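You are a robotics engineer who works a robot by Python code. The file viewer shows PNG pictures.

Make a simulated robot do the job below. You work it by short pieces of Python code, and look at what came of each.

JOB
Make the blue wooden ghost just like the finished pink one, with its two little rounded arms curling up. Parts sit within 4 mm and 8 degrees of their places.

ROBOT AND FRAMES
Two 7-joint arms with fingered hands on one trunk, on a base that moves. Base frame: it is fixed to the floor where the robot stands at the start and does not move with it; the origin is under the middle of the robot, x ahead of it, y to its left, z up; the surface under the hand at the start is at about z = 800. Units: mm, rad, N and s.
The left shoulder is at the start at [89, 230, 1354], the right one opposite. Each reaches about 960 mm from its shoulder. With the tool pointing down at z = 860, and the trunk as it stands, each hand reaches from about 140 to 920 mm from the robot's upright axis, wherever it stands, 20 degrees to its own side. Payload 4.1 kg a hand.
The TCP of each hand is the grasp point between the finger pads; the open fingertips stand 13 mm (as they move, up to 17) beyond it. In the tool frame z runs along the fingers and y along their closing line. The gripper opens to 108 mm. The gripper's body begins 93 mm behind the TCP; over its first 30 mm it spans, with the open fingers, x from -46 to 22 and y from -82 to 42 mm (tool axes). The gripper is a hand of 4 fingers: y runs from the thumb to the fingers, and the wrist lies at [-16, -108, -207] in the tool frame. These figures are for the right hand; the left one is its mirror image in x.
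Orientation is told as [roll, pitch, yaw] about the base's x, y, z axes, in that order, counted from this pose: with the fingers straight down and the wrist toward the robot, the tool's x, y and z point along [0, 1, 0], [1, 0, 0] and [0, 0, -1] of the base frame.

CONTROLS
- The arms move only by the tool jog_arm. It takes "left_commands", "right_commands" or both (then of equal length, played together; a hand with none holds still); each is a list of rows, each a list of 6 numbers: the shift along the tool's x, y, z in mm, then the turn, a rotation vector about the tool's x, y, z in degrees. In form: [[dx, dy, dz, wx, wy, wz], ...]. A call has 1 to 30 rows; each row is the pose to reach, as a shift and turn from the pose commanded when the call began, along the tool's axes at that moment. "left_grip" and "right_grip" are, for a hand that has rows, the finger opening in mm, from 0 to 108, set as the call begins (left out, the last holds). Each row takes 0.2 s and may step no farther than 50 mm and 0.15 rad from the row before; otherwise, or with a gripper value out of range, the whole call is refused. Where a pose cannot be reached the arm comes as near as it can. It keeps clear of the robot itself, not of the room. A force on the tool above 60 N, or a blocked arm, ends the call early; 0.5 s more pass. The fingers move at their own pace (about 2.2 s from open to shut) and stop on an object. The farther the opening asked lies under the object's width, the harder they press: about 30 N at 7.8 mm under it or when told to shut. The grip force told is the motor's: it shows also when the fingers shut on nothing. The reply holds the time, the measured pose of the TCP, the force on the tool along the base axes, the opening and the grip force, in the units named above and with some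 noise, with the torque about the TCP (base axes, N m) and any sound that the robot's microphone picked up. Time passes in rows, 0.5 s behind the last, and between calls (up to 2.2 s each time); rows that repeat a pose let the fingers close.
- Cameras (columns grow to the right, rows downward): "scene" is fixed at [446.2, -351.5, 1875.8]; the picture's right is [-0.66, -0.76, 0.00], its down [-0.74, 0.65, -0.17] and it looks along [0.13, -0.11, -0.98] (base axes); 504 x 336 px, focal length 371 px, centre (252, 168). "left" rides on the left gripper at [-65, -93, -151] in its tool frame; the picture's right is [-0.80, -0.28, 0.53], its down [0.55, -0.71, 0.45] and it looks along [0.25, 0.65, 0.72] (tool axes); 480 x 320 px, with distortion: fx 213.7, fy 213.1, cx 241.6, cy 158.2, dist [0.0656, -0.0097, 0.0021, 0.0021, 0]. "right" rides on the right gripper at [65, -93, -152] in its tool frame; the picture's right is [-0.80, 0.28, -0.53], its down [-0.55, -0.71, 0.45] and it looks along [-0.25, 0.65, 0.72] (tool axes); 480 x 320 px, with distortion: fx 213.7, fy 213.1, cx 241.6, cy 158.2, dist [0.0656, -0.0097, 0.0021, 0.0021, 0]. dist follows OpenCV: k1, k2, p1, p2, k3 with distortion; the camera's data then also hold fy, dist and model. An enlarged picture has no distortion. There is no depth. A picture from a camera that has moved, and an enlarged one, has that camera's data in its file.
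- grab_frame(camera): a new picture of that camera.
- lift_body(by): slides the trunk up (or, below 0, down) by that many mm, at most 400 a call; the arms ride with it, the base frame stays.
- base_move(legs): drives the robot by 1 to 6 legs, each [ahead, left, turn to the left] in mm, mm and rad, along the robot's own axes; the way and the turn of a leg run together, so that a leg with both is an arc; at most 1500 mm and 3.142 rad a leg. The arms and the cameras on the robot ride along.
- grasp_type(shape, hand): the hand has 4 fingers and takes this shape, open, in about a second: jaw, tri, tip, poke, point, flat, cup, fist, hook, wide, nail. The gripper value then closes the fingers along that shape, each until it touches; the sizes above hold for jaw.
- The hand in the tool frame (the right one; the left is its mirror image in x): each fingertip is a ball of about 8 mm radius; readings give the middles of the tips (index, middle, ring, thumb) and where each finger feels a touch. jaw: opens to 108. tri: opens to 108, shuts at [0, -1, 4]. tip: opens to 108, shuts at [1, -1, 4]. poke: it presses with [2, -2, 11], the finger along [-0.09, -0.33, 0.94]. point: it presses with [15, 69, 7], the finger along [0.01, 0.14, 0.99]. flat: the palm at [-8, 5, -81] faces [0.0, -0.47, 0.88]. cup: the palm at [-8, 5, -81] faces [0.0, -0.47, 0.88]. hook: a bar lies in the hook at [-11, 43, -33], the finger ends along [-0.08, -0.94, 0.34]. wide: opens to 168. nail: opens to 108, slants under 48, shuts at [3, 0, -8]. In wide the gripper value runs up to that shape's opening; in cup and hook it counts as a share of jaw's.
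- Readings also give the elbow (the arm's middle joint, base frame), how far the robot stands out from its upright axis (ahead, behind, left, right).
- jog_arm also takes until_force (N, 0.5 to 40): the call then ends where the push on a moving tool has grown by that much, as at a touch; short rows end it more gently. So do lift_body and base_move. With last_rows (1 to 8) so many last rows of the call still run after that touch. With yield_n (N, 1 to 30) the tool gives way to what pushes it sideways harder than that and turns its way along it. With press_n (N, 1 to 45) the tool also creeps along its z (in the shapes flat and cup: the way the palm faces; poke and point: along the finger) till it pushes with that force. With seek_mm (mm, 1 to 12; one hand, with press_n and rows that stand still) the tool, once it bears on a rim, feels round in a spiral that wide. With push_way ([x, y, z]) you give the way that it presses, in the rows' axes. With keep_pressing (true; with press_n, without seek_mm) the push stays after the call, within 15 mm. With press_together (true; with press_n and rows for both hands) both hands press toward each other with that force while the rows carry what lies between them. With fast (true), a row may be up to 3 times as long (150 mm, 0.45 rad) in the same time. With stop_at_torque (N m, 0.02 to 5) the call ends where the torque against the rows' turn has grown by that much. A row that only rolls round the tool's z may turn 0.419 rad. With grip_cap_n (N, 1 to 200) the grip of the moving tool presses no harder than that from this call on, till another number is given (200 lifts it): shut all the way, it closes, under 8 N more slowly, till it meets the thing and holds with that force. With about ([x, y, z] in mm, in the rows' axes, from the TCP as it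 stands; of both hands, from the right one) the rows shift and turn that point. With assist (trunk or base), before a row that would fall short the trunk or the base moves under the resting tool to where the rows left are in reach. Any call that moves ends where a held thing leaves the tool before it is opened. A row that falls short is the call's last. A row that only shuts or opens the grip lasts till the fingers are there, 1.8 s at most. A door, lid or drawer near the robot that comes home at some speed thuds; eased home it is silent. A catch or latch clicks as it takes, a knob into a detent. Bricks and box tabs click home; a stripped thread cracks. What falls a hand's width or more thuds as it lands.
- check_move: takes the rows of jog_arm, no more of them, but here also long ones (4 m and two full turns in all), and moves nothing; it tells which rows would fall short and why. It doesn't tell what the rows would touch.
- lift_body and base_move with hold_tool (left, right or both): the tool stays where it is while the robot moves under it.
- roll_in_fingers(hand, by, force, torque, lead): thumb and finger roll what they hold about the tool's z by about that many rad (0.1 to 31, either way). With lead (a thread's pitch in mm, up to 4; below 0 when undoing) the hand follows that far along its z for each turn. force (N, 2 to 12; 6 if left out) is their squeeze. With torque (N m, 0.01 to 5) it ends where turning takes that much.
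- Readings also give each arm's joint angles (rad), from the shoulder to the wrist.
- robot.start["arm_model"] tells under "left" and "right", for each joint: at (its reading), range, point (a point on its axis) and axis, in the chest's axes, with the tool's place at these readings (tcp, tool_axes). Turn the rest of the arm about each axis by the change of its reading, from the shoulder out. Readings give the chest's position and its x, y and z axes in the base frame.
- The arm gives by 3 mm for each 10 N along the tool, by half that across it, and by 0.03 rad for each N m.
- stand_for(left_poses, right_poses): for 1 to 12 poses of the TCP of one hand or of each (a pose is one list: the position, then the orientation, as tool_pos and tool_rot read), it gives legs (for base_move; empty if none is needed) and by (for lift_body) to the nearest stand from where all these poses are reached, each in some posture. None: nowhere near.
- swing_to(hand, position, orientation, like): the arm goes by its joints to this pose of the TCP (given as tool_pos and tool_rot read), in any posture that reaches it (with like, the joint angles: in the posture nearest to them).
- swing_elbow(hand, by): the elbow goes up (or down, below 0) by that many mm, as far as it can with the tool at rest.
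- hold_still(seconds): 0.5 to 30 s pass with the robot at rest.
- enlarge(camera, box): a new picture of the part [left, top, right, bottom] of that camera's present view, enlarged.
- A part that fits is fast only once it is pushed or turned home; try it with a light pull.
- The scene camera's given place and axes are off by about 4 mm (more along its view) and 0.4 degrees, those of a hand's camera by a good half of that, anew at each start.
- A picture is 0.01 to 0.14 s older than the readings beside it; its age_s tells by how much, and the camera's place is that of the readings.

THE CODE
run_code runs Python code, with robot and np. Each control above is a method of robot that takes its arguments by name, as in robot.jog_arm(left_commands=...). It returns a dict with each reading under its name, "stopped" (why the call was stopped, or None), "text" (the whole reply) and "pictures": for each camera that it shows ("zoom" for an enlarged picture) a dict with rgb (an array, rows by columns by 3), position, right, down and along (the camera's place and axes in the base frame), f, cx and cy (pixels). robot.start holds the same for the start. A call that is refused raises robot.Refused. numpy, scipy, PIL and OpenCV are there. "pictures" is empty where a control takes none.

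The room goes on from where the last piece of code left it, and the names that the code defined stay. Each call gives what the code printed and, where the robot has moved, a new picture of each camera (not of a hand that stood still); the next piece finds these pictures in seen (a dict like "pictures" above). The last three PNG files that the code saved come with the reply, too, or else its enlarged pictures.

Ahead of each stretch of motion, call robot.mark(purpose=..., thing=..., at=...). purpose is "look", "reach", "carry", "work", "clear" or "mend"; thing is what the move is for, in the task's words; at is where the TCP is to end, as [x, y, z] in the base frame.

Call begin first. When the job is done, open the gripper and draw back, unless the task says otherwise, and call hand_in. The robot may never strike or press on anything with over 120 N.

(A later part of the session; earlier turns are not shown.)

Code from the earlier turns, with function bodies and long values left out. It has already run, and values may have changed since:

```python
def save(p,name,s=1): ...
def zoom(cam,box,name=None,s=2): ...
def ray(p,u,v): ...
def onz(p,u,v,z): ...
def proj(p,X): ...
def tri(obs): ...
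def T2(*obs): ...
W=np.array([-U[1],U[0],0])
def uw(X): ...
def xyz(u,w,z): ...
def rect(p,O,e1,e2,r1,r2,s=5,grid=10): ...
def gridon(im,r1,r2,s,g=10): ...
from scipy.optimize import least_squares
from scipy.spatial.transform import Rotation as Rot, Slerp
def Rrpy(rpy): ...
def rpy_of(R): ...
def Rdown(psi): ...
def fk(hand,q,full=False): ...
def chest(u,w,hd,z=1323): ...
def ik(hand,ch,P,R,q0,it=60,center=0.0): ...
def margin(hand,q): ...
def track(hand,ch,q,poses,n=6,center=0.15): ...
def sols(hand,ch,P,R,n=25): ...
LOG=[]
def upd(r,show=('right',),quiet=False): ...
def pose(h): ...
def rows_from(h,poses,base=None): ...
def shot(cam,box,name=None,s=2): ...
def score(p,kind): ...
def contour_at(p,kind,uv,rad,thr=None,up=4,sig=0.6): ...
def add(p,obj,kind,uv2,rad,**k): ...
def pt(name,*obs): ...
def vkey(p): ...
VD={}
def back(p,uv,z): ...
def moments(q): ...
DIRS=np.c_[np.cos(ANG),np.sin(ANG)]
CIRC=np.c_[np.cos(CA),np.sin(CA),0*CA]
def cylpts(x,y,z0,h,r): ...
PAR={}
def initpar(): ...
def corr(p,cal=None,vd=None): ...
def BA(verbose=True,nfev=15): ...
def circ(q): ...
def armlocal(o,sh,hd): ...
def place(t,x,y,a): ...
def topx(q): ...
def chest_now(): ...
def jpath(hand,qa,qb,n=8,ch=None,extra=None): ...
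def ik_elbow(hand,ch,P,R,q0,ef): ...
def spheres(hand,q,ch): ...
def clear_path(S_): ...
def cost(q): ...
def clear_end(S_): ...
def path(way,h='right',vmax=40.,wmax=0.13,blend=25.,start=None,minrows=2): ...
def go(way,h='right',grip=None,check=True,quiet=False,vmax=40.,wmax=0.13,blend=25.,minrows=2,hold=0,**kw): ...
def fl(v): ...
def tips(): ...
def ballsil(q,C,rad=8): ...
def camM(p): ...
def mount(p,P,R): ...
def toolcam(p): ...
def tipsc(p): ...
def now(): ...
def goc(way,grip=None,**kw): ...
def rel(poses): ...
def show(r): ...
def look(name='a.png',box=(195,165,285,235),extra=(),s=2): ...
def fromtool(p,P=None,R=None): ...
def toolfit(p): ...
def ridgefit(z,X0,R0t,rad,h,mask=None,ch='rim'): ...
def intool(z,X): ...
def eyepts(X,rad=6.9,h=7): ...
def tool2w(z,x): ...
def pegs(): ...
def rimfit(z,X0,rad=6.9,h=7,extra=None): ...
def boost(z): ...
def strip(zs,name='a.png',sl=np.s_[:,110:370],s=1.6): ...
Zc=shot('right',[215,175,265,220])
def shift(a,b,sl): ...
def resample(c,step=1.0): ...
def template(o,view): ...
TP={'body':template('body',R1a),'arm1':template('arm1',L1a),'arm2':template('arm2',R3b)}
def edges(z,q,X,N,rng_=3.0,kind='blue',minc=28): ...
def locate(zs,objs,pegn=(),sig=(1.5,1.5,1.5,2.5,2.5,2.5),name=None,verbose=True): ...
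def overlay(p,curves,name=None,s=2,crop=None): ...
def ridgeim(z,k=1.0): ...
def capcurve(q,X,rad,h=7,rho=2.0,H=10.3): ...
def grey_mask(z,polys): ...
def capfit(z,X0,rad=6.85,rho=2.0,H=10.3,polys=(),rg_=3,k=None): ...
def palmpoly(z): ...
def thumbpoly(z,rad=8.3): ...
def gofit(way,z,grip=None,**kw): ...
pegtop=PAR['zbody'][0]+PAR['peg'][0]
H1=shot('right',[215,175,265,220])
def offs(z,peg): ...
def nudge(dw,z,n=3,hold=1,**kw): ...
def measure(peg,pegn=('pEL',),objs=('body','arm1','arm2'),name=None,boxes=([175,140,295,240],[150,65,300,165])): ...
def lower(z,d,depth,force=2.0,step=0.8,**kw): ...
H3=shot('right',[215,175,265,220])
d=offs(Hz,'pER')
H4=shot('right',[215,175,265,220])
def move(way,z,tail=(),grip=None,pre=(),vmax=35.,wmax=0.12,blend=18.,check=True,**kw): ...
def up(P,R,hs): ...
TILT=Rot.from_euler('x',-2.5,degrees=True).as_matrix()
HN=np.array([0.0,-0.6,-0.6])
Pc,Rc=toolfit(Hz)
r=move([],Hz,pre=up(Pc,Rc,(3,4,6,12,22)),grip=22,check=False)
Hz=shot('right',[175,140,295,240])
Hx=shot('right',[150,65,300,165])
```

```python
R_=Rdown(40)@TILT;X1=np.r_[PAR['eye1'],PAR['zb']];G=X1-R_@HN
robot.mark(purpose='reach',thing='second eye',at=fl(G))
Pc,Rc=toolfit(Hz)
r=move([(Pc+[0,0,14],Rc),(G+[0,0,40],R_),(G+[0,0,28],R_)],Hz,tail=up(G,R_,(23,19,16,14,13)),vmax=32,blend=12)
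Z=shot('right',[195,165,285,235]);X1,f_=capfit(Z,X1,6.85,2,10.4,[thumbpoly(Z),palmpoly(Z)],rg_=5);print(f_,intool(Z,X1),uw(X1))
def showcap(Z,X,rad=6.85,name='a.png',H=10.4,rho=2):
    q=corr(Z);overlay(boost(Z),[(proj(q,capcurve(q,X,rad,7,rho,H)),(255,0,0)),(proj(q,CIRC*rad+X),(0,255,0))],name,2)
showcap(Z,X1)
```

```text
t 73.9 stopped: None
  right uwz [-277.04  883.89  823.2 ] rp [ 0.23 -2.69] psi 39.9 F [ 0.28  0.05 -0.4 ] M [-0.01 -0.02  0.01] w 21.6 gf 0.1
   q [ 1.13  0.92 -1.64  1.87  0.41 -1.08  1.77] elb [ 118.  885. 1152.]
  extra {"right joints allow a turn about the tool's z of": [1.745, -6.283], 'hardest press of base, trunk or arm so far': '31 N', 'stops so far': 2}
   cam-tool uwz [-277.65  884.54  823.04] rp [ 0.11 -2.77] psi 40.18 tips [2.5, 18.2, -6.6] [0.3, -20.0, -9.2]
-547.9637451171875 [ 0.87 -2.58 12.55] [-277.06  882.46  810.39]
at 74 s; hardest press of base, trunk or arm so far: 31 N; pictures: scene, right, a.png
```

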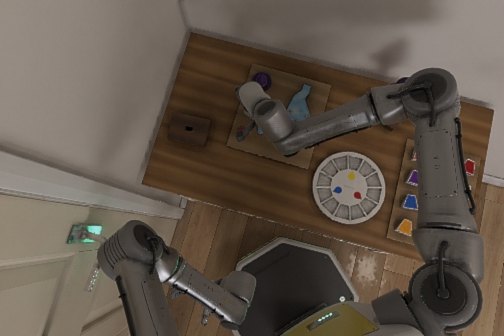

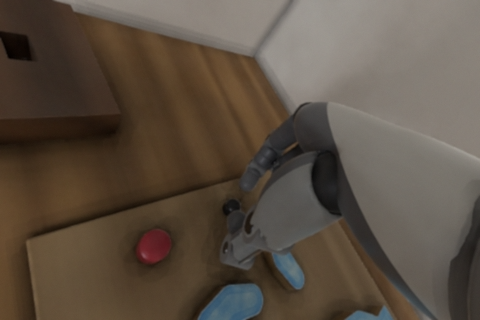

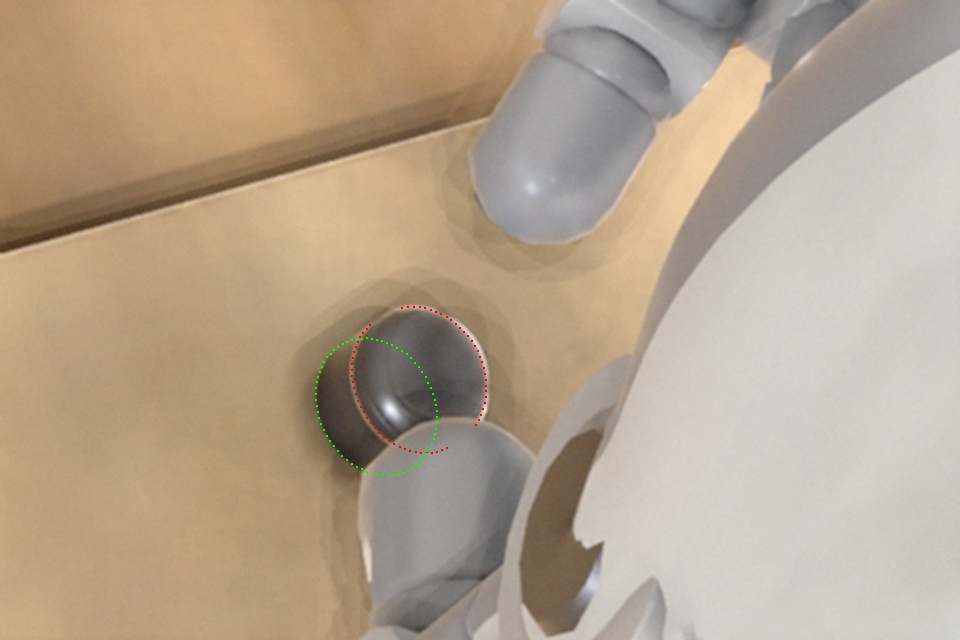

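```python
HN=np.array([-0.1,-1.0,-0.6])
Zx=shot('right',[185,235,335,320]);locate([Zx],['arm1','arm2'])
X1,f_=capfit(Z,X1,6.85,2,10.4,[thumbpoly(Z),palmpoly(Z)],rg_=4);print(intool(Z,X1))
def touchdown(Z,X,hn,R_=None,force=1.3):
    Pc,Rc=toolfit(Z);R_=Rc if R_ is None else R_;G=X-R_@hn;h0=Pc[2]-G[2]
    hs=[h0-1.5]+list(np.arange(h0-4,3.0,-3))+list(np.arange(2.5,-3,-0.7))
    return move([],Z,pre=up(G,R_,hs),check=False,until_force=force)
r=touchdown(Z,X1,HN)
Z=shot('right',[195,165,285,235]);Zx=shot('right',[185,235,335,320]);locate([Zx],['arm1','arm2'])
X1,f_=capfit(Z,X1,6.85,2,10.4,[thumbpoly(Z),palmpoly(Z)],rg_=4);print(f_,intool(Z,X1));showcap(Z,X1)
```

```text
locate: n 158 rms mm 0.11 d [ 0.45 -0.43  0.47  0.38  1.75  2.42] bias -0.13
[ 0.77 -2.44 12.83]
t 76.6 stopped: stopped in row 11 (right hand): the force on the tool changed by as much as was asked; the commanded pose now lies on the row's line, as far along as the tool got
  right uwz [-276.37  883.8   808.5 ] rp [ 0.23 -2.69] psi 39.9 F [-0.58  0.04 -0.1 ] M [-0.04  0.01  0.03] w 23.2 gf 0.0
   q [ 1.1   0.9  -1.64  1.84  0.39 -1.07  1.77] elb [ 119.  881. 1137.]
  extra {'right_touch': [None, None, None, [4.3, -14.9, 0.2]], "right joints allow a turn about the tool's z of": [1.92, -6.283], 'hardest press of base, trunk or arm so far': '31 N', 'stops so far': 2, 'stopped in row 11 (right hand)': "the force on the tool changed by as much as was asked; the commanded pose now lies on the row's line, as far along as the tool got"}
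   cam-tool uwz [-278.07  883.96  809.11] rp [ 0.21 -2.64] psi 40.10 tips [1.7, 19.2, -6.4] [0.3, -20.0, -9.2]
locate: n 160 rms mm 0.11 d [0.97 0.19 0.04 2.26 2.75 1.93] bias -0.12
-604.3353271484375 [ 0.6  -1.29 -0.55]
at 77 s; hardest press of base, trunk or arm so far: 31 N; pictures: scene, right, a.png
```

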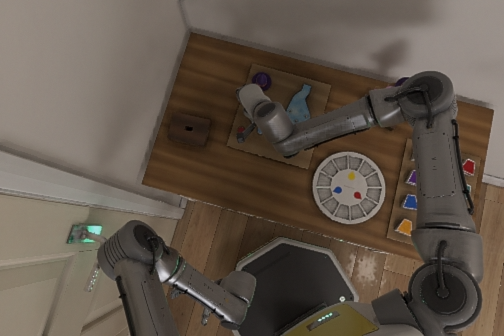

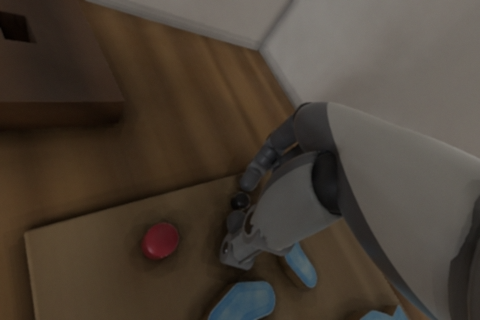

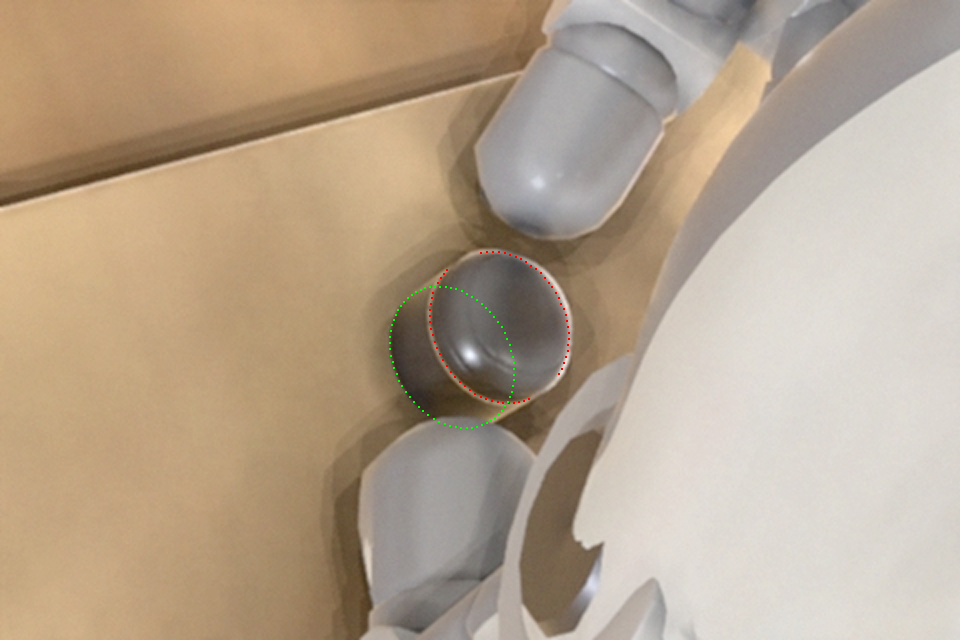

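```python
r=upd(robot.jog_arm(right_commands=[[0.8,0,-0.3,0,0,0]],right_grip=0.0,grip_cap_n=2));show(r)
Z=shot('right',[215,175,265,220]);Zx=shot('right',[185,235,335,320]);locate([Zx],['arm1','arm2'])
X1,f_=capfit(Z,X1,6.85,2,10.4,[thumbpoly(Z),palmpoly(Z)],rg_=3);held=intool(Z,X1);print(f_,held);showcap(Z,X1)
strip([Zc,Z],'b.png');Zg=Z
```

```text
t 77.3 stopped: None
  right uwz [-279.55  883.07  808.9 ] rp [ 0.23 -2.81] psi 39.9 F [-0.36  0.01  1.5 ] M [0.03 0.06 0.03] w 10.5 gf 1.4
   q [ 1.1   0.9  -1.64  1.84  0.39 -1.07  1.77] elb [ 118.  879. 1141.]
  extra {'right_touch': [[4.2, 9.6, -2.5], None, None, [1.4, -7.2, -8.0]], "right joints allow a turn about the tool's z of": [1.92, -6.283], 'hardest press of base, trunk or arm so far': '31 N', 'stops so far': 2}
   cam-tool uwz [-278.49  882.99  809.96] rp [ 0.13 -2.68] psi 40.07 tips [1.7, 12.8, -6.4] [1.1, -14.4, -9.1]
locate: n 168 rms mm 0.11 d [0.68 0.26 0.43 3.83 1.85 2.5 ] bias -0.13
-240.51132202148438 [-0.84 -1.61 -0.19]
at 77 s; hardest press of base, trunk or arm so far: 31 N; pictures: scene, right, a.png, b.png
```

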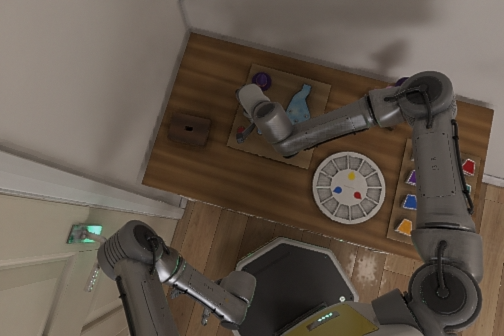

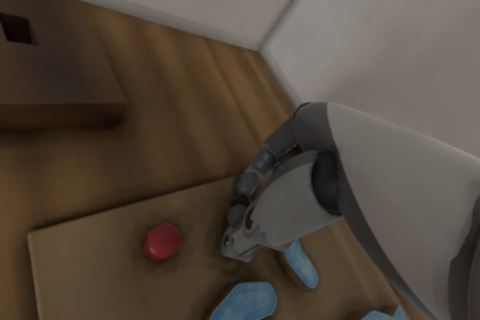

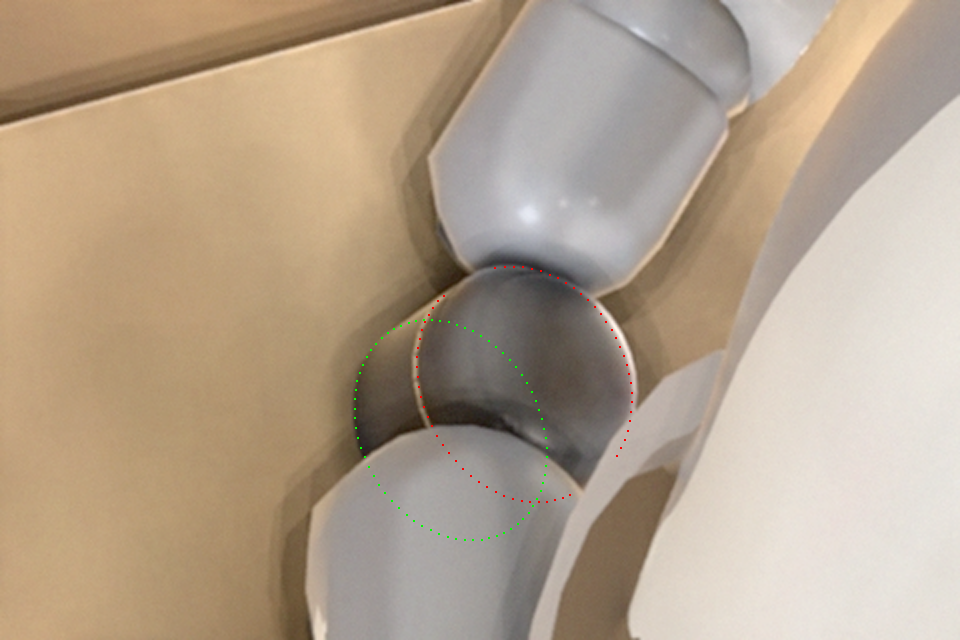

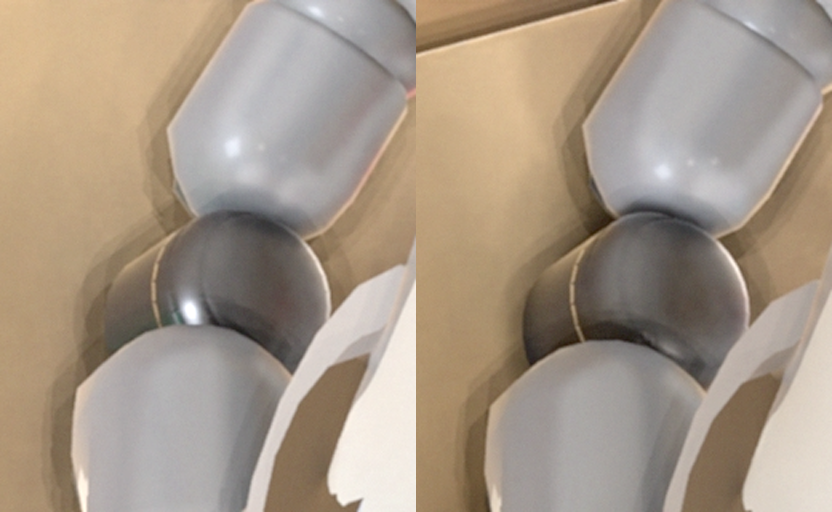

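```python
Pc,Rc=toolfit(Z)
def yawed(R,deg): return Rot.from_euler('z',deg,degrees=True).as_matrix()@R
R_=yawed(Rc,-3);Tg=np.r_[PAR['pEL'],pegtop]+W*0.6-R_@held
robot.mark(purpose='carry',thing='second eye',at=fl(Tg-[0,0,4.7]))
r=move([(Pc+[0,0,34],Rc),(Tg+[0,0,24],R_),(Tg+[0,0,14],R_)],Z,pre=up(Pc,Rc,(-1,-2,-2,0,3,8)),tail=up(Tg,R_,(10,7,5,4,3.5,3.5)),vmax=28,blend=12)
def measure(peg,pegn=(),name='a.png',box=[170,135,305,255],extra=()):
    z=shot('right',box);locate([z]+[shot('right',b) for b in extra],['body'],pegn=[(z,n) for n in pegn],sig=(2.5,2.5,2.5,2.5,2.5,3.5),name=name);return z,offs(z,peg)
Hz,d=measure('pEL');H1=shot('right',[215,175,265,220]);strip([Zg,H1],'b.png')
```

```text
t 81.8 stopped: None
  right uwz [-141.7   854.89  831.7 ] rp [-0.17 -2.46] psi 37.3 F [0.62 0.55 1.1 ] M [-0.01 -0.03  0.01] w 11.6 gf 2.4
   q [ 0.97  1.19 -1.66  2.22  0.22 -1.19  1.87] elb [ 236.  885. 1166.]
  extra {'right_touch': [[1.2, 6.2, -6.8], None, None, [1.0, -7.0, -8.9]], "right joints allow a turn about the tool's z of": [1.396, -6.283], 'hardest press of base, trunk or arm so far': '31 N', 'stops so far': 2}
   cam-tool uwz [-143.35  855.33  831.41] rp [-0.17 -2.45] psi 37.38 tips [1.9, 11.5, -6.8] [1.1, -14.4, -9.1]
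locate: n 100 rms mm 0.09 d [ 1.18  0.01 -2.37  0.04  0.09  2.81] bias -0.02
held - peg top (u,w,z) [ 0.37 -2.1   5.46]
at 82 s; hardest press of base, trunk or arm so far: 31 N; pictures: scene, right, a.png, b.png
```

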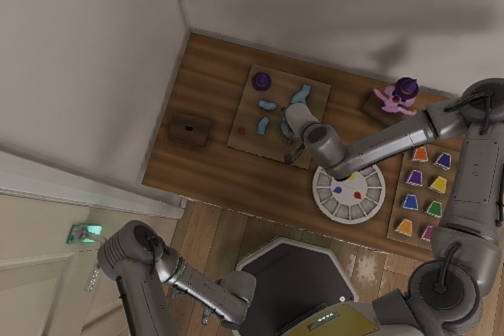

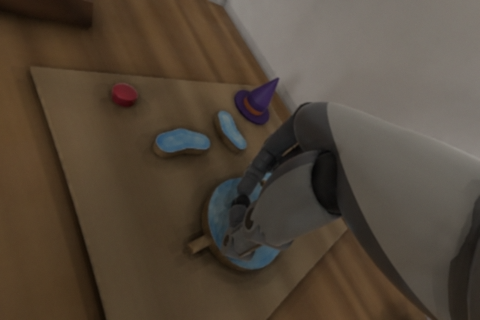

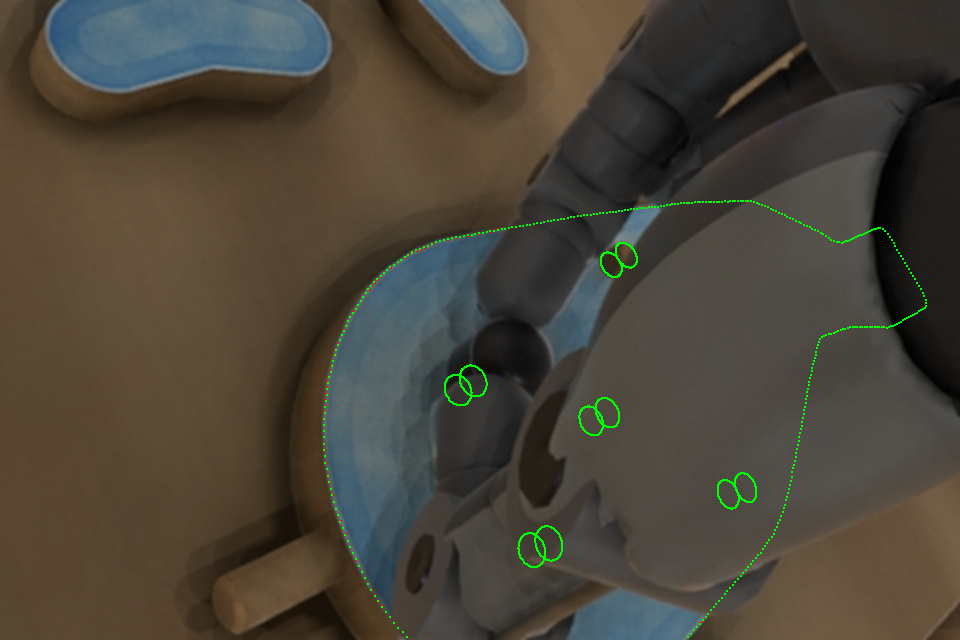

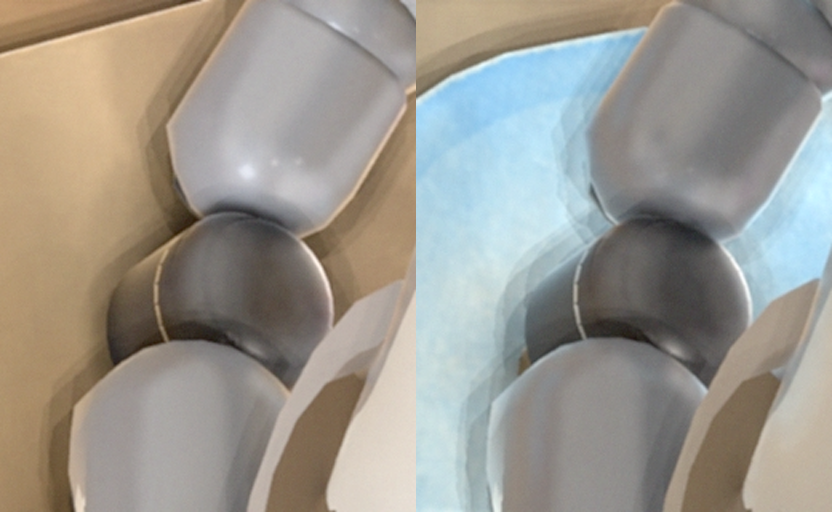

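```python
PEGN=('pER','pEL','pN','pAL','pAR')
def bmove(X,m,vec=False):
    c=np.r_[PAR['pN'],0];Rm=Rot.from_euler('z',m[2]*1e-3).as_matrix()
    return X@Rm.T if vec else (X-c)@Rm.T+c+[m[0],m[1],0]
def locate(zs,objs,pegn=(),sig=(1.5,1.5,1.5,2.5,2.5,2.5),name=None,verbose=True,bsig=(1.0,1.0,8.0),commit=True):
    k=vkey(zs[0]);x=np.r_[VD.get(k,np.zeros(6)),0,0,0,0]
    def tp(o,m): X,N=TP[o];return (bmove(X,m),bmove(N,m,True)) if o=='body' else (X,N)
    def pegX(n,m): return bmove(cylpts(*PAR[n],PAR['zbody'][0],*PAR['peg']),m)
    for rg_ in (4.0,1.5,0.8):
        data=[];pg=[]
        for z in zs:
            q=corr(z,vd={k:x[:6]})
            for o in objs:
                X,N=tp(o,x[7:]);uv,ix=edges(z,q,X,N,rg_)
                if len(ix): data.append((z,uv,o,ix))
        if rg_<2:
            for z,n in pegn:
                q=corr(z,vd={k:x[:6]});u=proj(q,pegX(n,x[7:]))
                c=contour_at(z,'peg',u.mean(0),np.ptp(u,axis=0).max()*0.5+5);pg.append((z,n,(c@DIRS.T).max(0),c))
        def res(x):
            o_=[]
            for z,uv,o,ix in data:
                X,N=tp(o,x[7:]);q=corr(z,vd={k:x[:6]});o_.append((((back(q,uv,X[0,2])-X[ix])*N[ix]).sum(1)-x[6])/0.35)
            for z,n,h,c in pg:
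                X=pegX(n,x[7:]);q=corr(z,vd={k:x[:6]});mm=((X[0]-q['position'])@q['along'])/q['f'];e=((proj(q,X)@DIRS.T).max(0)-h)*mm;o_.append((e-e.mean())/0.2)
            return np.concatenate(o_+[x[:6]/sig,[x[6]/0.1],x[7:]/bsig])
        s=least_squares(res,x,loss='cauchy',f_scale=1.5 if rg_<2 else 4);x=s.x
    VD[k]=x[:6].copy()
    if 'body' in objs and commit:
        m=x[7:];TP['body']=tp('body',m);new={n:bmove(np.r_[PAR[n],0],m)[:2] for n in PEGN};PAR.update(new)
    if verbose: print('locate: n',{o:sum(len(a[1]) for a in data if a[2]==o) for o in objs},'rms mm %.2f'%(np.sqrt(np.mean(s.fun[:-10]**2))*0.35),'d',x[:6],'bias %.2f'%x[6],'body moved',uw(np.r_[x[7:9],0])[:2],'mrad %.1f'%x[9])
    if name:
        z=zs[0];q=corr(z);overlay(z,[(a[1],(255,0,0)) for a in data if a[0] is z]+[proj(q,TP[o][0][::2]) for o in objs]+[proj(q,X[::3]) for X in pegs()],name,2)
    return x
def measure(peg,objs=('body','arm1','arm2'),pegn=(),name='a.png',boxes=([180,165,315,285],[140,95,275,185])):
    zs_=[shot('right',b) for b in boxes];locate(zs_,list(objs),pegn=[(zs_[0],n) for n in pegn],name=name);return zs_[0],offs(zs_[0],peg)
Hz,d=measure('pEL')
Xh=tool2w(H1,held);Xh,f_=capfit(H1,Xh,6.85,2,10.4,[thumbpoly(H1),palmpoly(H1)],rg_=1);print(f_,intool(H1,Xh),held);showcap(H1,Xh,name='b.png')
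```

```text
locate: n {'body': 194, 'arm1': 140, 'arm2': 135} rms mm 0.12 d [ 2.01 -0.93 -1.3  -3.05 -1.25  2.29] bias -0.07 body moved [-0.21  1.05] mrad -1.9
held - peg top (u,w,z) [ 0.4  -2.03  5.32]
-224.51992797851562 [-0.94 -1.21 -0.17] [-0.84 -1.61 -0.19]
at 82 s; hardest press of base, trunk or arm so far: 31 N; pictures: a.png, b.png
```

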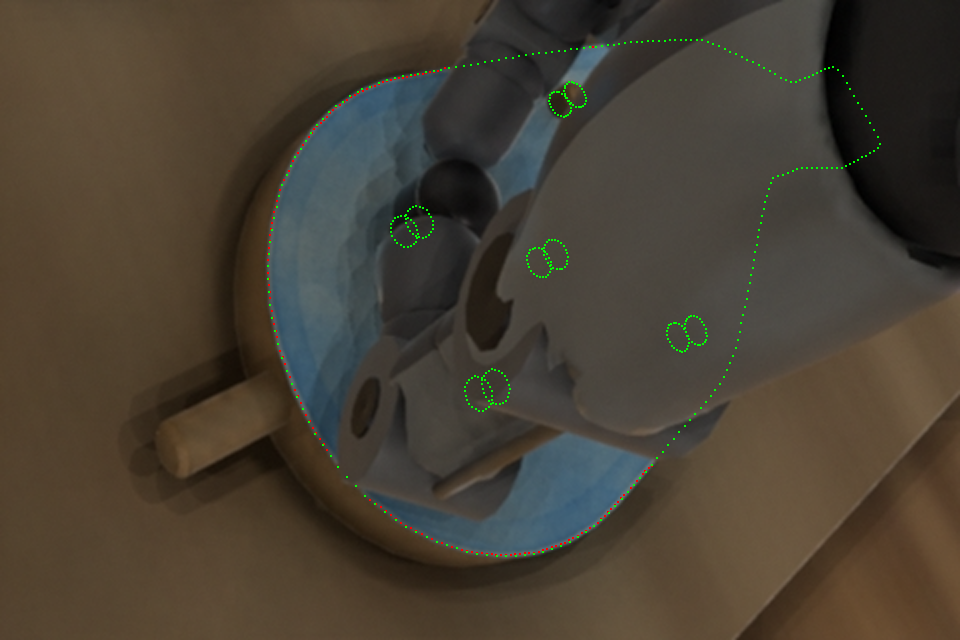

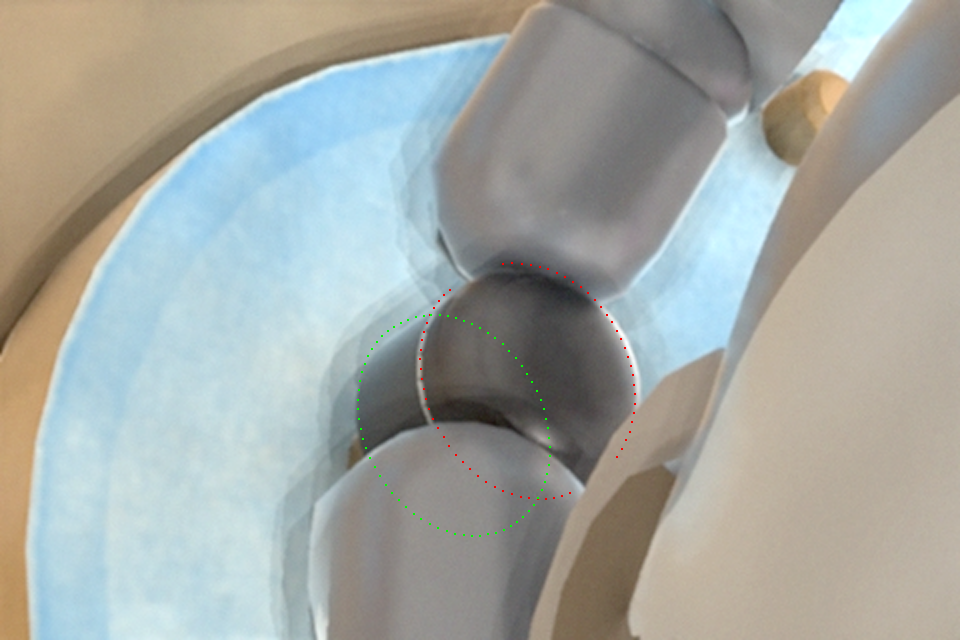

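```python
held=np.array([-0.95,-1.6,-0.2]);d=offs(Hz,'pEL')
r=nudge(-d+[0,0,1.3],Hz,n=3,hold=1)
Hz,d=measure('pEL')
```

```text
held - peg top (u,w,z) [ 0.48 -1.96  5.33]
t 83.5 stopped: None
  right uwz [-143.84  858.31  827.8 ] rp [-0.17 -2.46] psi 37.3 F [-0.38  0.51 -0.3 ] M [-0.01  0.01  0.  ] w 10.3 gf 1.3
   q [ 0.97  1.19 -1.65  2.21  0.22 -1.18  1.87] elb [ 233.  883. 1161.]
  extra {'right_touch': [[0.6, 7.4, -7.5], None, None, [1.1, -6.7, -8.2]], "right joints allow a turn about the tool's z of": [1.396, -6.283], 'hardest press of base, trunk or arm so far': '31 N', 'stops so far': 2}
   cam-tool uwz [-143.74  857.57  828.47] rp [-0.15 -2.5 ] psi 37.35 tips [1.9, 11.5, -6.8] [0.6, -14.1, -9.0]
locate: n {'body': 196, 'arm1': 140, 'arm2': 135} rms mm 0.12 d [ 1.22 -1.24 -0.08 -3.33 -1.39  1.6 ] bias -0.08 body moved [-0.03 -0.01] mrad -0.7
held - peg top (u,w,z) [-0.71  0.63  1.24]
at 83 s; hardest press of base, trunk or arm so far: 31 N; pictures: scene, right, a.png
```

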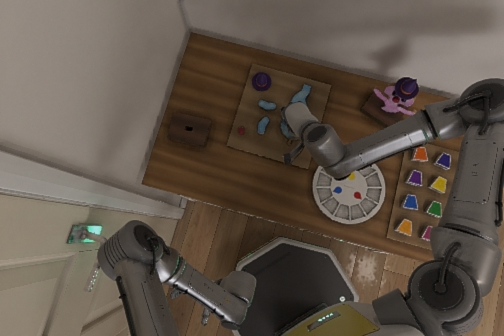

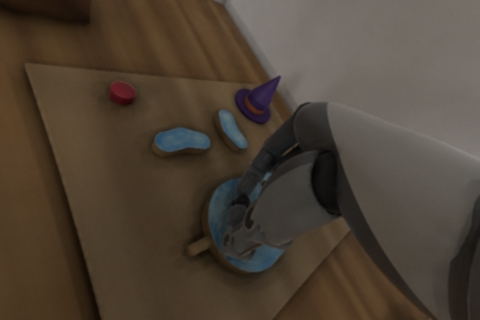

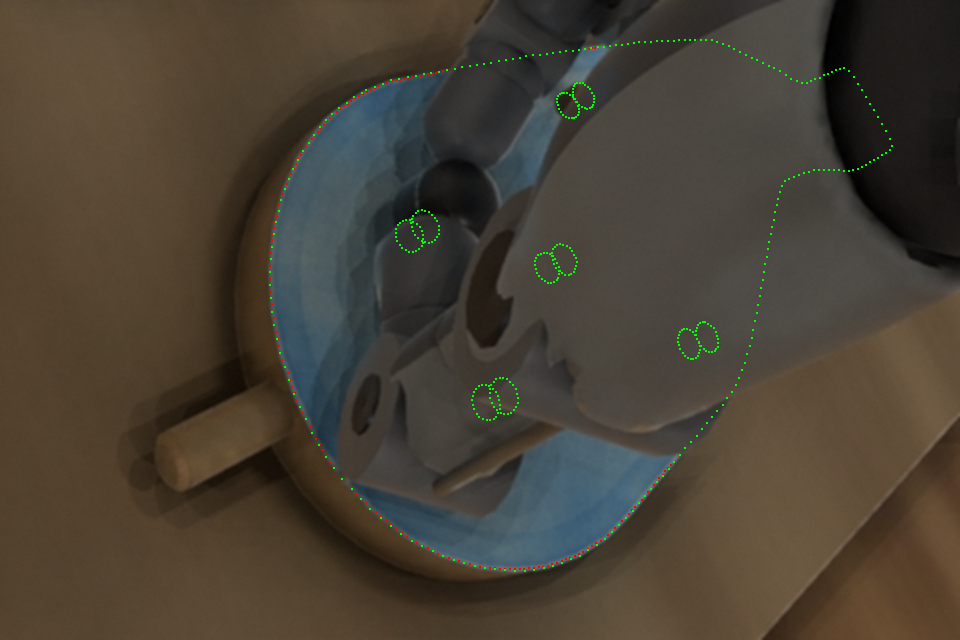

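```python
robot.mark(purpose='work',thing='second eye onto its peg',at=fl(toolfit(Hz)[0]-d-[0,0,4.7]))
r=lower(Hz,d*[0.8,0.8,1],4.8)
Hz,d=measure('pEL');H3=shot('right',[215,175,265,220]);strip([H1,H3],'b.png')
```

```text
t 85.2 stopped: None
  right uwz [-142.39  855.49  822.3 ] rp [-0.17 -2.46] psi 37.3 F [0.01 0.72 1.4 ] M [-0.01  0.02  0.01] w 10.3 gf 1.7
   q [ 0.96  1.18 -1.67  2.2   0.2  -1.17  1.88] elb [ 235.  883. 1162.]
  extra {'right_touch': [[1.3, 7.0, -7.5], None, None, [1.7, -6.3, -7.5]], "right joints allow a turn about the tool's z of": [1.396, -6.283], 'hardest press of base, trunk or arm so far': '31 N', 'stops so far': 2}
   cam-tool uwz [-143.2   856.65  822.23] rp [-0.15 -2.59] psi 37.29 tips [1.9, 11.5, -6.8] [0.6, -14.1, -9.0]
locate: n {'body': 183, 'arm1': 140, 'arm2': 135} rms mm 0.12 d [ 1.49 -1.59 -1.1  -4.32 -3.03  0.51] bias -0.07 body moved [ 0.05 -0.44] mrad -3.5
held - peg top (u,w,z) [-0.04 -0.61 -4.18]
at 85 s; hardest press of base, trunk or arm so far: 31 N; pictures: scene, right, a.png, b.png
```

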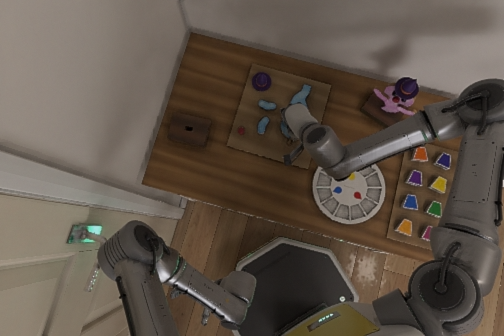

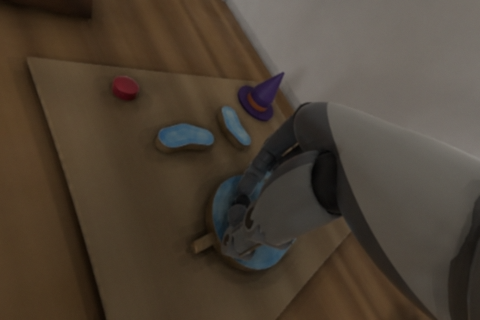

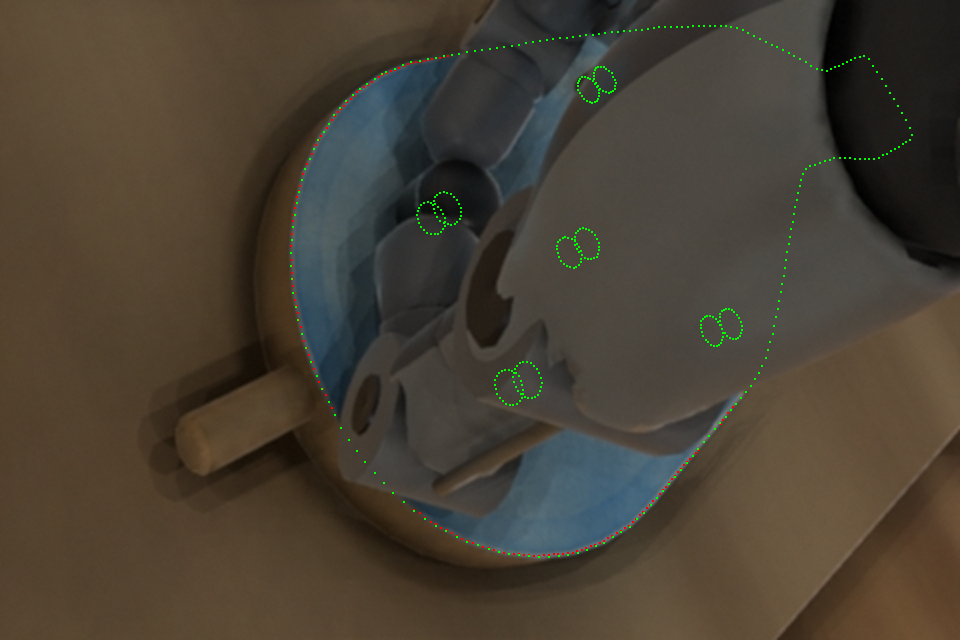

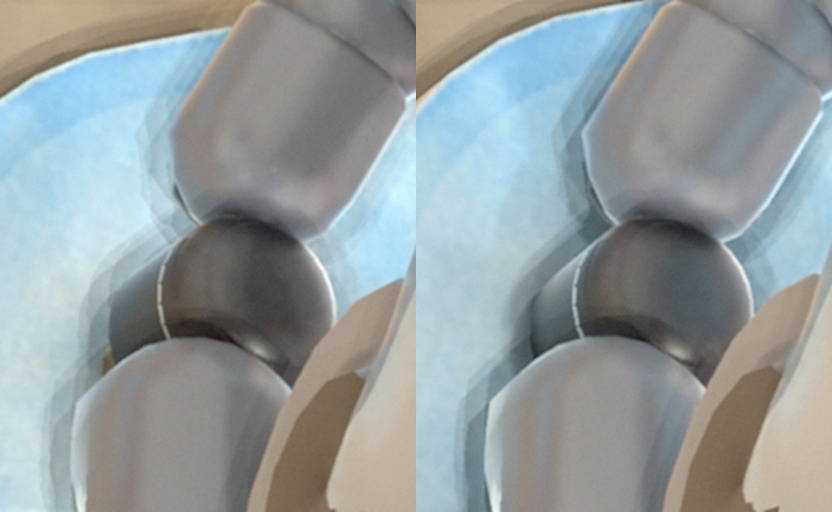

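```python
def presshome(z,d=None,cap=8,n=12,rows=7):
    Pc,Rc=toolfit(z);l=np.zeros(3) if d is None else Rc.T@np.r_[-d[:2],0]
    r=upd(robot.jog_arm(right_commands=[fl(np.r_[l,0,0,0])]*rows,right_grip=0.0,grip_cap_n=cap,press_n=n));show(r);return r
r=presshome(Hz,d*0.8)
Hz,d=measure('pEL');H4=shot('right',[215,175,265,220]);strip([H3,H4],'b.png')
```

```text
t 87.1 stopped: None
  right uwz [-143.91  857.14  819.2 ] rp [ 0.29 -2.98] psi 36.8 F [ 2.98 -0.96 11.  ] M [-0.03  0.07  0.01] w 12.0 gf 8.2
   q [ 0.95  1.17 -1.66  2.18  0.19 -1.16  1.89] elb [ 231.  883. 1156.]
  extra {'left_mean force': [0.08, -0.14, 0.17], 'right_mean force': [-1.62, -0.78, 10.98], 'right_touch': [[3.8, 5.8, -4.9], None, None, [2.5, -9.1, -4.8]], "right joints allow a turn about the tool's z of": [1.396, -6.283], 'hardest press of base, trunk or arm so far': '31 N', 'stops so far': 2}
   cam-tool uwz [-144.01  858.35  820.41] rp [ 0.2  -2.98] psi 36.92 tips [3.3, 9.8, -8.1] [1.0, -14.1, -10.2]
locate: n {'body': 194, 'arm1': 140, 'arm2': 135} rms mm 0.12 d [ 0.46 -0.95 -0.73 -2.56 -2.53  1.28] bias -0.08 body moved [-0.43 -0.03] mrad 4.5
held - peg top (u,w,z) [-0.83  0.75 -6.99]
at 87 s; hardest press of base, trunk or arm so far: 31 N; pictures: scene, right, a.png, b.png
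```

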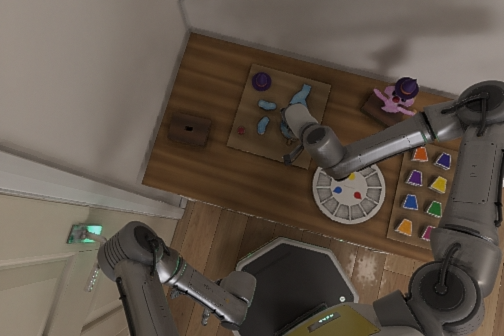

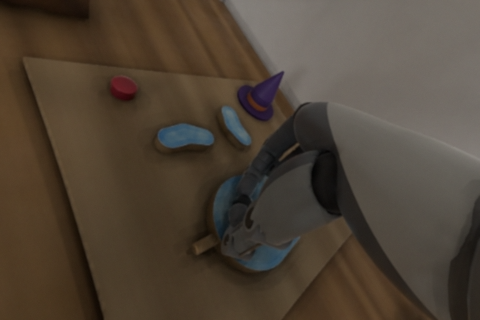

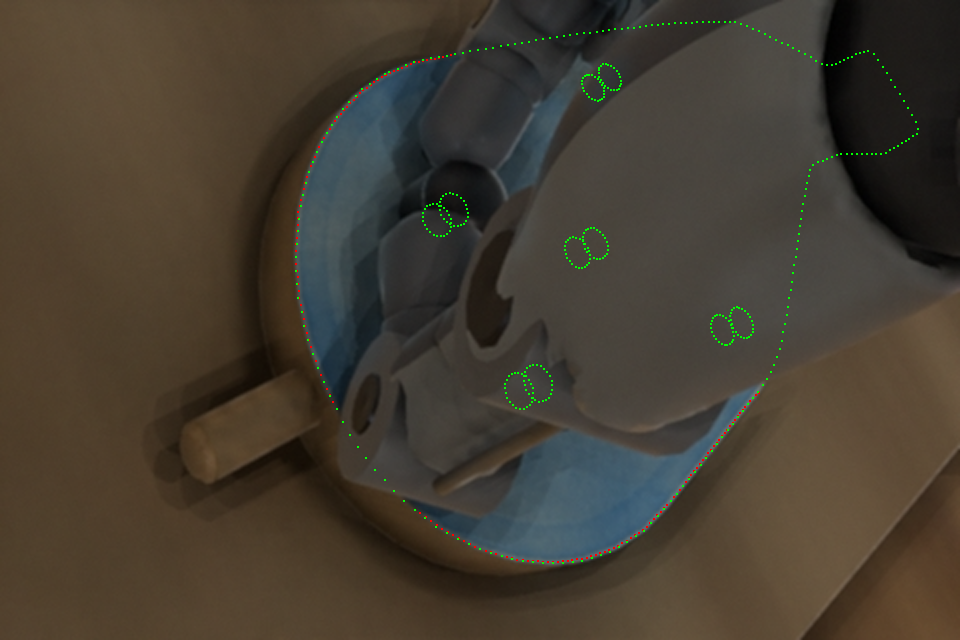

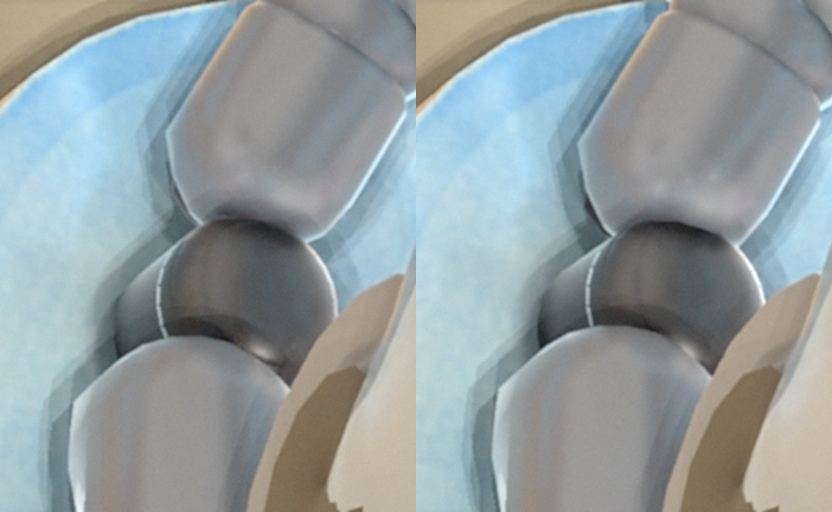

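```python
def seat(z,peg,rad=6.85,rho=2,H=10.4,polys=None,name=None):
    X=np.r_[PAR[peg],PAR['zbody']]
    Xf,f_=capfit(z,X,rad,rho,H,[thumbpoly(z),palmpoly(z)] if polys is None else polys,rg_=2)
    v=corr(z)['position']-X;e=(Xf-X)[:2];vh=v[:2]/np.linalg.norm(v[:2])
    print(peg,'score %.0f'%f_,'height over the face %.2f'%(-(e@vh)*v[2]/np.linalg.norm(v[:2])),'sideways %.2f'%(e@[-vh[1],vh[0]]))
    if name: showcap(z,X,rad,name,H,rho)
seat(H4,'pEL',name='a.png');seat(H3,'pEL');print(LOG[-1]['text'][-420:])
```

```text
pEL score -258 height over the face 0.11 sideways -0.18
pEL score -112 height over the face 0.64 sideways -0.27
lbow: [310.7, -858.8, 1156.5]
right joints allow a turn about the tool's z of: [1.396, -6.283]
trunk travel left (down, up): [-725.0, 215.0]
robot x, y, heading: [101.8, -265.8, -0.178]
stands out: [610.0, 289.0, 309.0, 623.0]
chest position: [104.7, -271.5, 1219.3]
chest axes: [[0.9847, -0.174, -0.0021], [0.174, 0.9847, 0.0008], [0.0019, -0.0012, 1.0]]
hardest press of base, trunk or arm so far: 31 N
stops so far: 2
at 87 s; hardest press of base, trunk or arm so far: 31 N; pictures: a.png
```

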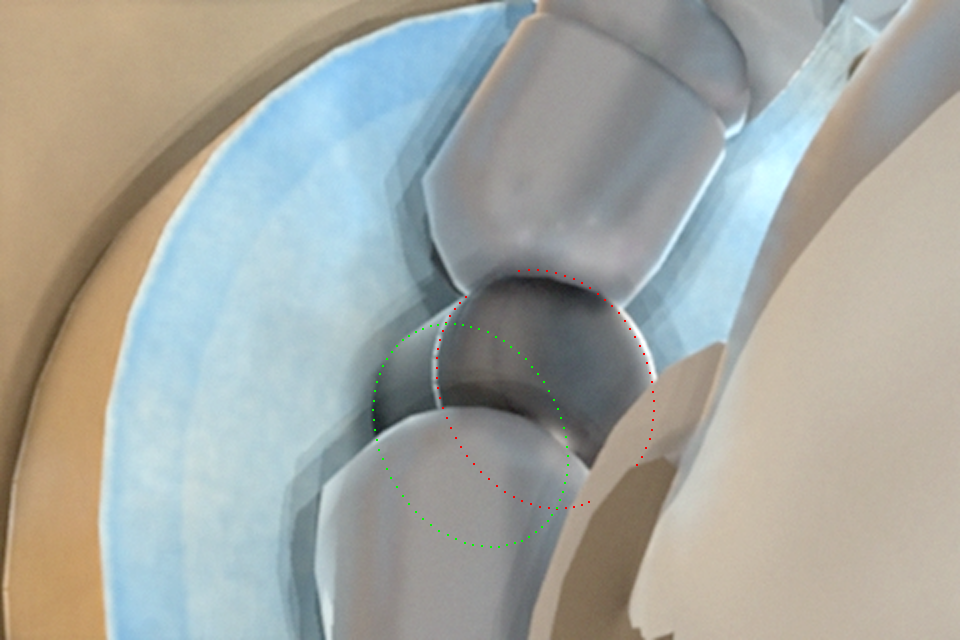

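```python
r=presshome(Hz,None,cap=15,n=20,rows=5)
H5=shot('right',[215,175,265,220]);strip([H4,H5],'b.png')
```

```text
t 88.6 stopped: None
  right uwz [-143.81  856.95  817.7 ] rp [ 0.46 -2.92] psi 36.9 F [ 4.27 -1.73 18.4 ] M [-0.12 -0.    0.04] w 13.7 gf 15.0
   q [ 0.95  1.17 -1.66  2.18  0.19 -1.16  1.89] elb [ 231.  883. 1156.]
  extra {'left_mean force': [-0.21, -0.1, 0.12], 'right_mean force': [-3.18, -1.31, 17.95], 'right_touch': [[2.6, 6.5, -6.4], None, None, [0.3, -10.0, -3.8]], "right joints allow a turn about the tool's z of": [1.396, -6.283], 'heard': 'snap', 'hardest press of base, trunk or arm so far': '31 N', 'stops so far': 2}
   cam-tool uwz [-144.38  858.67  818.47] rp [ 0.27 -3.  ] psi 36.90 tips [2.8, 9.4, -8.5] [1.0, -14.1, -10.2]
at 89 s; hardest press of base, trunk or arm so far: 31 N; pictures: scene, b.png
```

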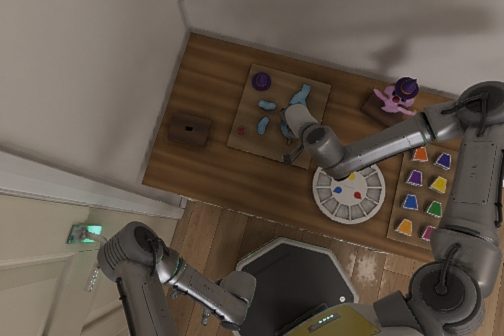

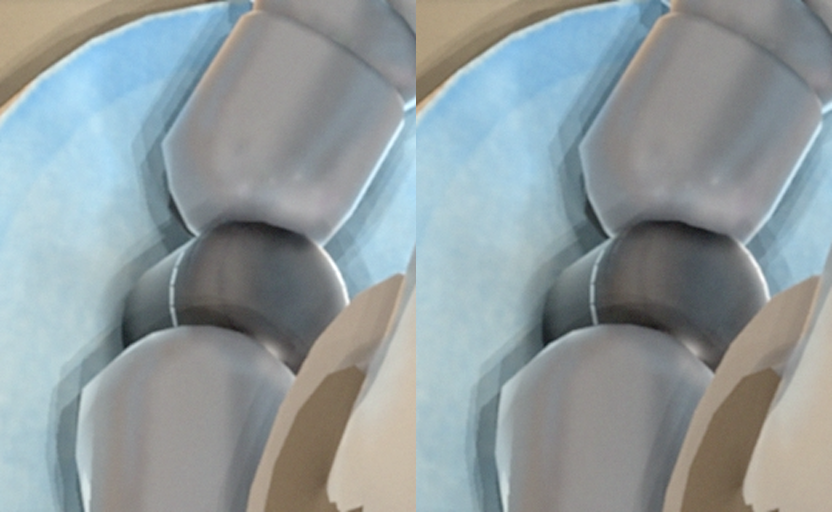

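```python
Hz,d=measure('pEL',name=None)
Pc,Rc=toolfit(Hz);R_=Rdown(78)@TILT;XN=np.r_[PAR['nose'],PAR['zb']];G=XN-R_@HN
robot.mark(purpose='clear',thing='second eye',at=fl(Pc+[0,0,24]))
r=move([],Hz,pre=up(Pc,Rc,(5,6.5,8,14,26)),grip=26,check=False)
Hz=shot('right',[180,150,315,270]);Hx=shot('right',[140,95,275,185]);locate([Hz,Hx],['body','arm1','arm2']);save(boost(Hz),'b.png',2)
Pc,Rc=toolfit(Hz)
robot.mark(purpose='reach',thing='nose',at=fl(G))
r=move([(Pc+[0,0,10],Rc),(G+[0,0,42],R_),(G+[0,0,28],R_)],Hz,tail=up(G,R_,(23,19,16,14,13)),vmax=32,blend=12)
Z=shot('right',[195,165,285,235]);Zx=shot('right',[250,235,400,320]);locate([Zx],['arm1','arm2'])
for rho,H in ((1,10),(1.5,10),(2,10.4),(1,9.6)):
    X,f_=capfit(Z,XN,9.0,rho,H,[thumbpoly(Z),palmpoly(Z)],rg_=4);print(rho,H,f_,intool(Z,X))
XN,f_=capfit(Z,XN,9.0,1.5,10,[thumbpoly(Z),palmpoly(Z)],rg_=4);showcap(Z,XN,9.0,H=10,rho=1.5)
```

```text
locate: n {'body': 191, 'arm1': 140, 'arm2': 135} rms mm 0.12 d [ 1.15 -1.47 -1.76 -4.1  -2.83  0.76] bias -0.08 body moved [-0.14  0.03] mrad 1.5
held - peg top (u,w,z) [-0.74  0.81 -7.73]
t 90.1 stopped: None
  right uwz [-143.81  858.53  836.2 ] rp [ 0.11 -2.81] psi 36.7 F [-0.06 -0.08 -0.3 ] M [0.   0.   0.01] w 25.0 gf 0.0
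   q [ 0.97  1.19 -1.64  2.22  0.23 -1.19  1.87] elb [ 235.  886. 1166.]
  extra {"right joints allow a turn about the tool's z of": [1.396, -6.283], 'hardest press of base, trunk or arm so far': '31 N', 'stops so far': 2}
   cam-tool uwz [-142.91  858.4   836.52] rp [ 0.09 -2.68] psi 36.82 tips [1.6, 20.6, -7.1] [-0.2, -21.2, -9.1]
locate: n {'body': 161, 'arm1': 148, 'arm2': 181} rms mm 0.12 d [ 0.46 -2.4  -0.31 -1.4   0.14  0.74] bias -0.07 body moved [0.04 0.09] mrad 2.3
t 93.4 stopped: None
  right uwz [-275.06  811.49  819.1 ] rp [ 0.11 -2.64] psi 78.1 F [ 0.25 -0.17 -0.1 ] M [ 0.04 -0.01  0.  ] w 25.0 gf 0.1
   q [ 1.14  0.98 -1.73  1.94  0.36 -0.63  1.32] elb [ 142.  887. 1168.]
  extra {"right joints allow a turn about the tool's z of": [2.269, -5.934], 'hardest press of base, trunk or arm so far': '31 N', 'stops so far': 2}
   cam-tool uwz [-275.77  812.46  819.53] rp [ 0.08 -2.51] psi 78.11 tips [1.6, 20.6, -7.1] [-0.2, -21.2, -9.1]
locate: n {'arm1': 103, 'arm2': 101} rms mm 0.11 d [-0.82 -0.85 -0.37  0.18  2.94  0.84] bias -0.11 body moved [0. 0.] mrad 0.0
1 10 -340.0858154296875 [-2.31 -0.52  9.62]
1.5 10 -251.19696044921875 [-2.31 -0.24  9.63]
2 10.4 -267.71478271484375 [-2.3  -0.26  9.63]
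1 9.6 -234.7864990234375 [-2.51 -0.12  9.64]
at 93 s; hardest press of base, trunk or arm so far: 31 N; pictures: scene, right, b.png, a.png
```

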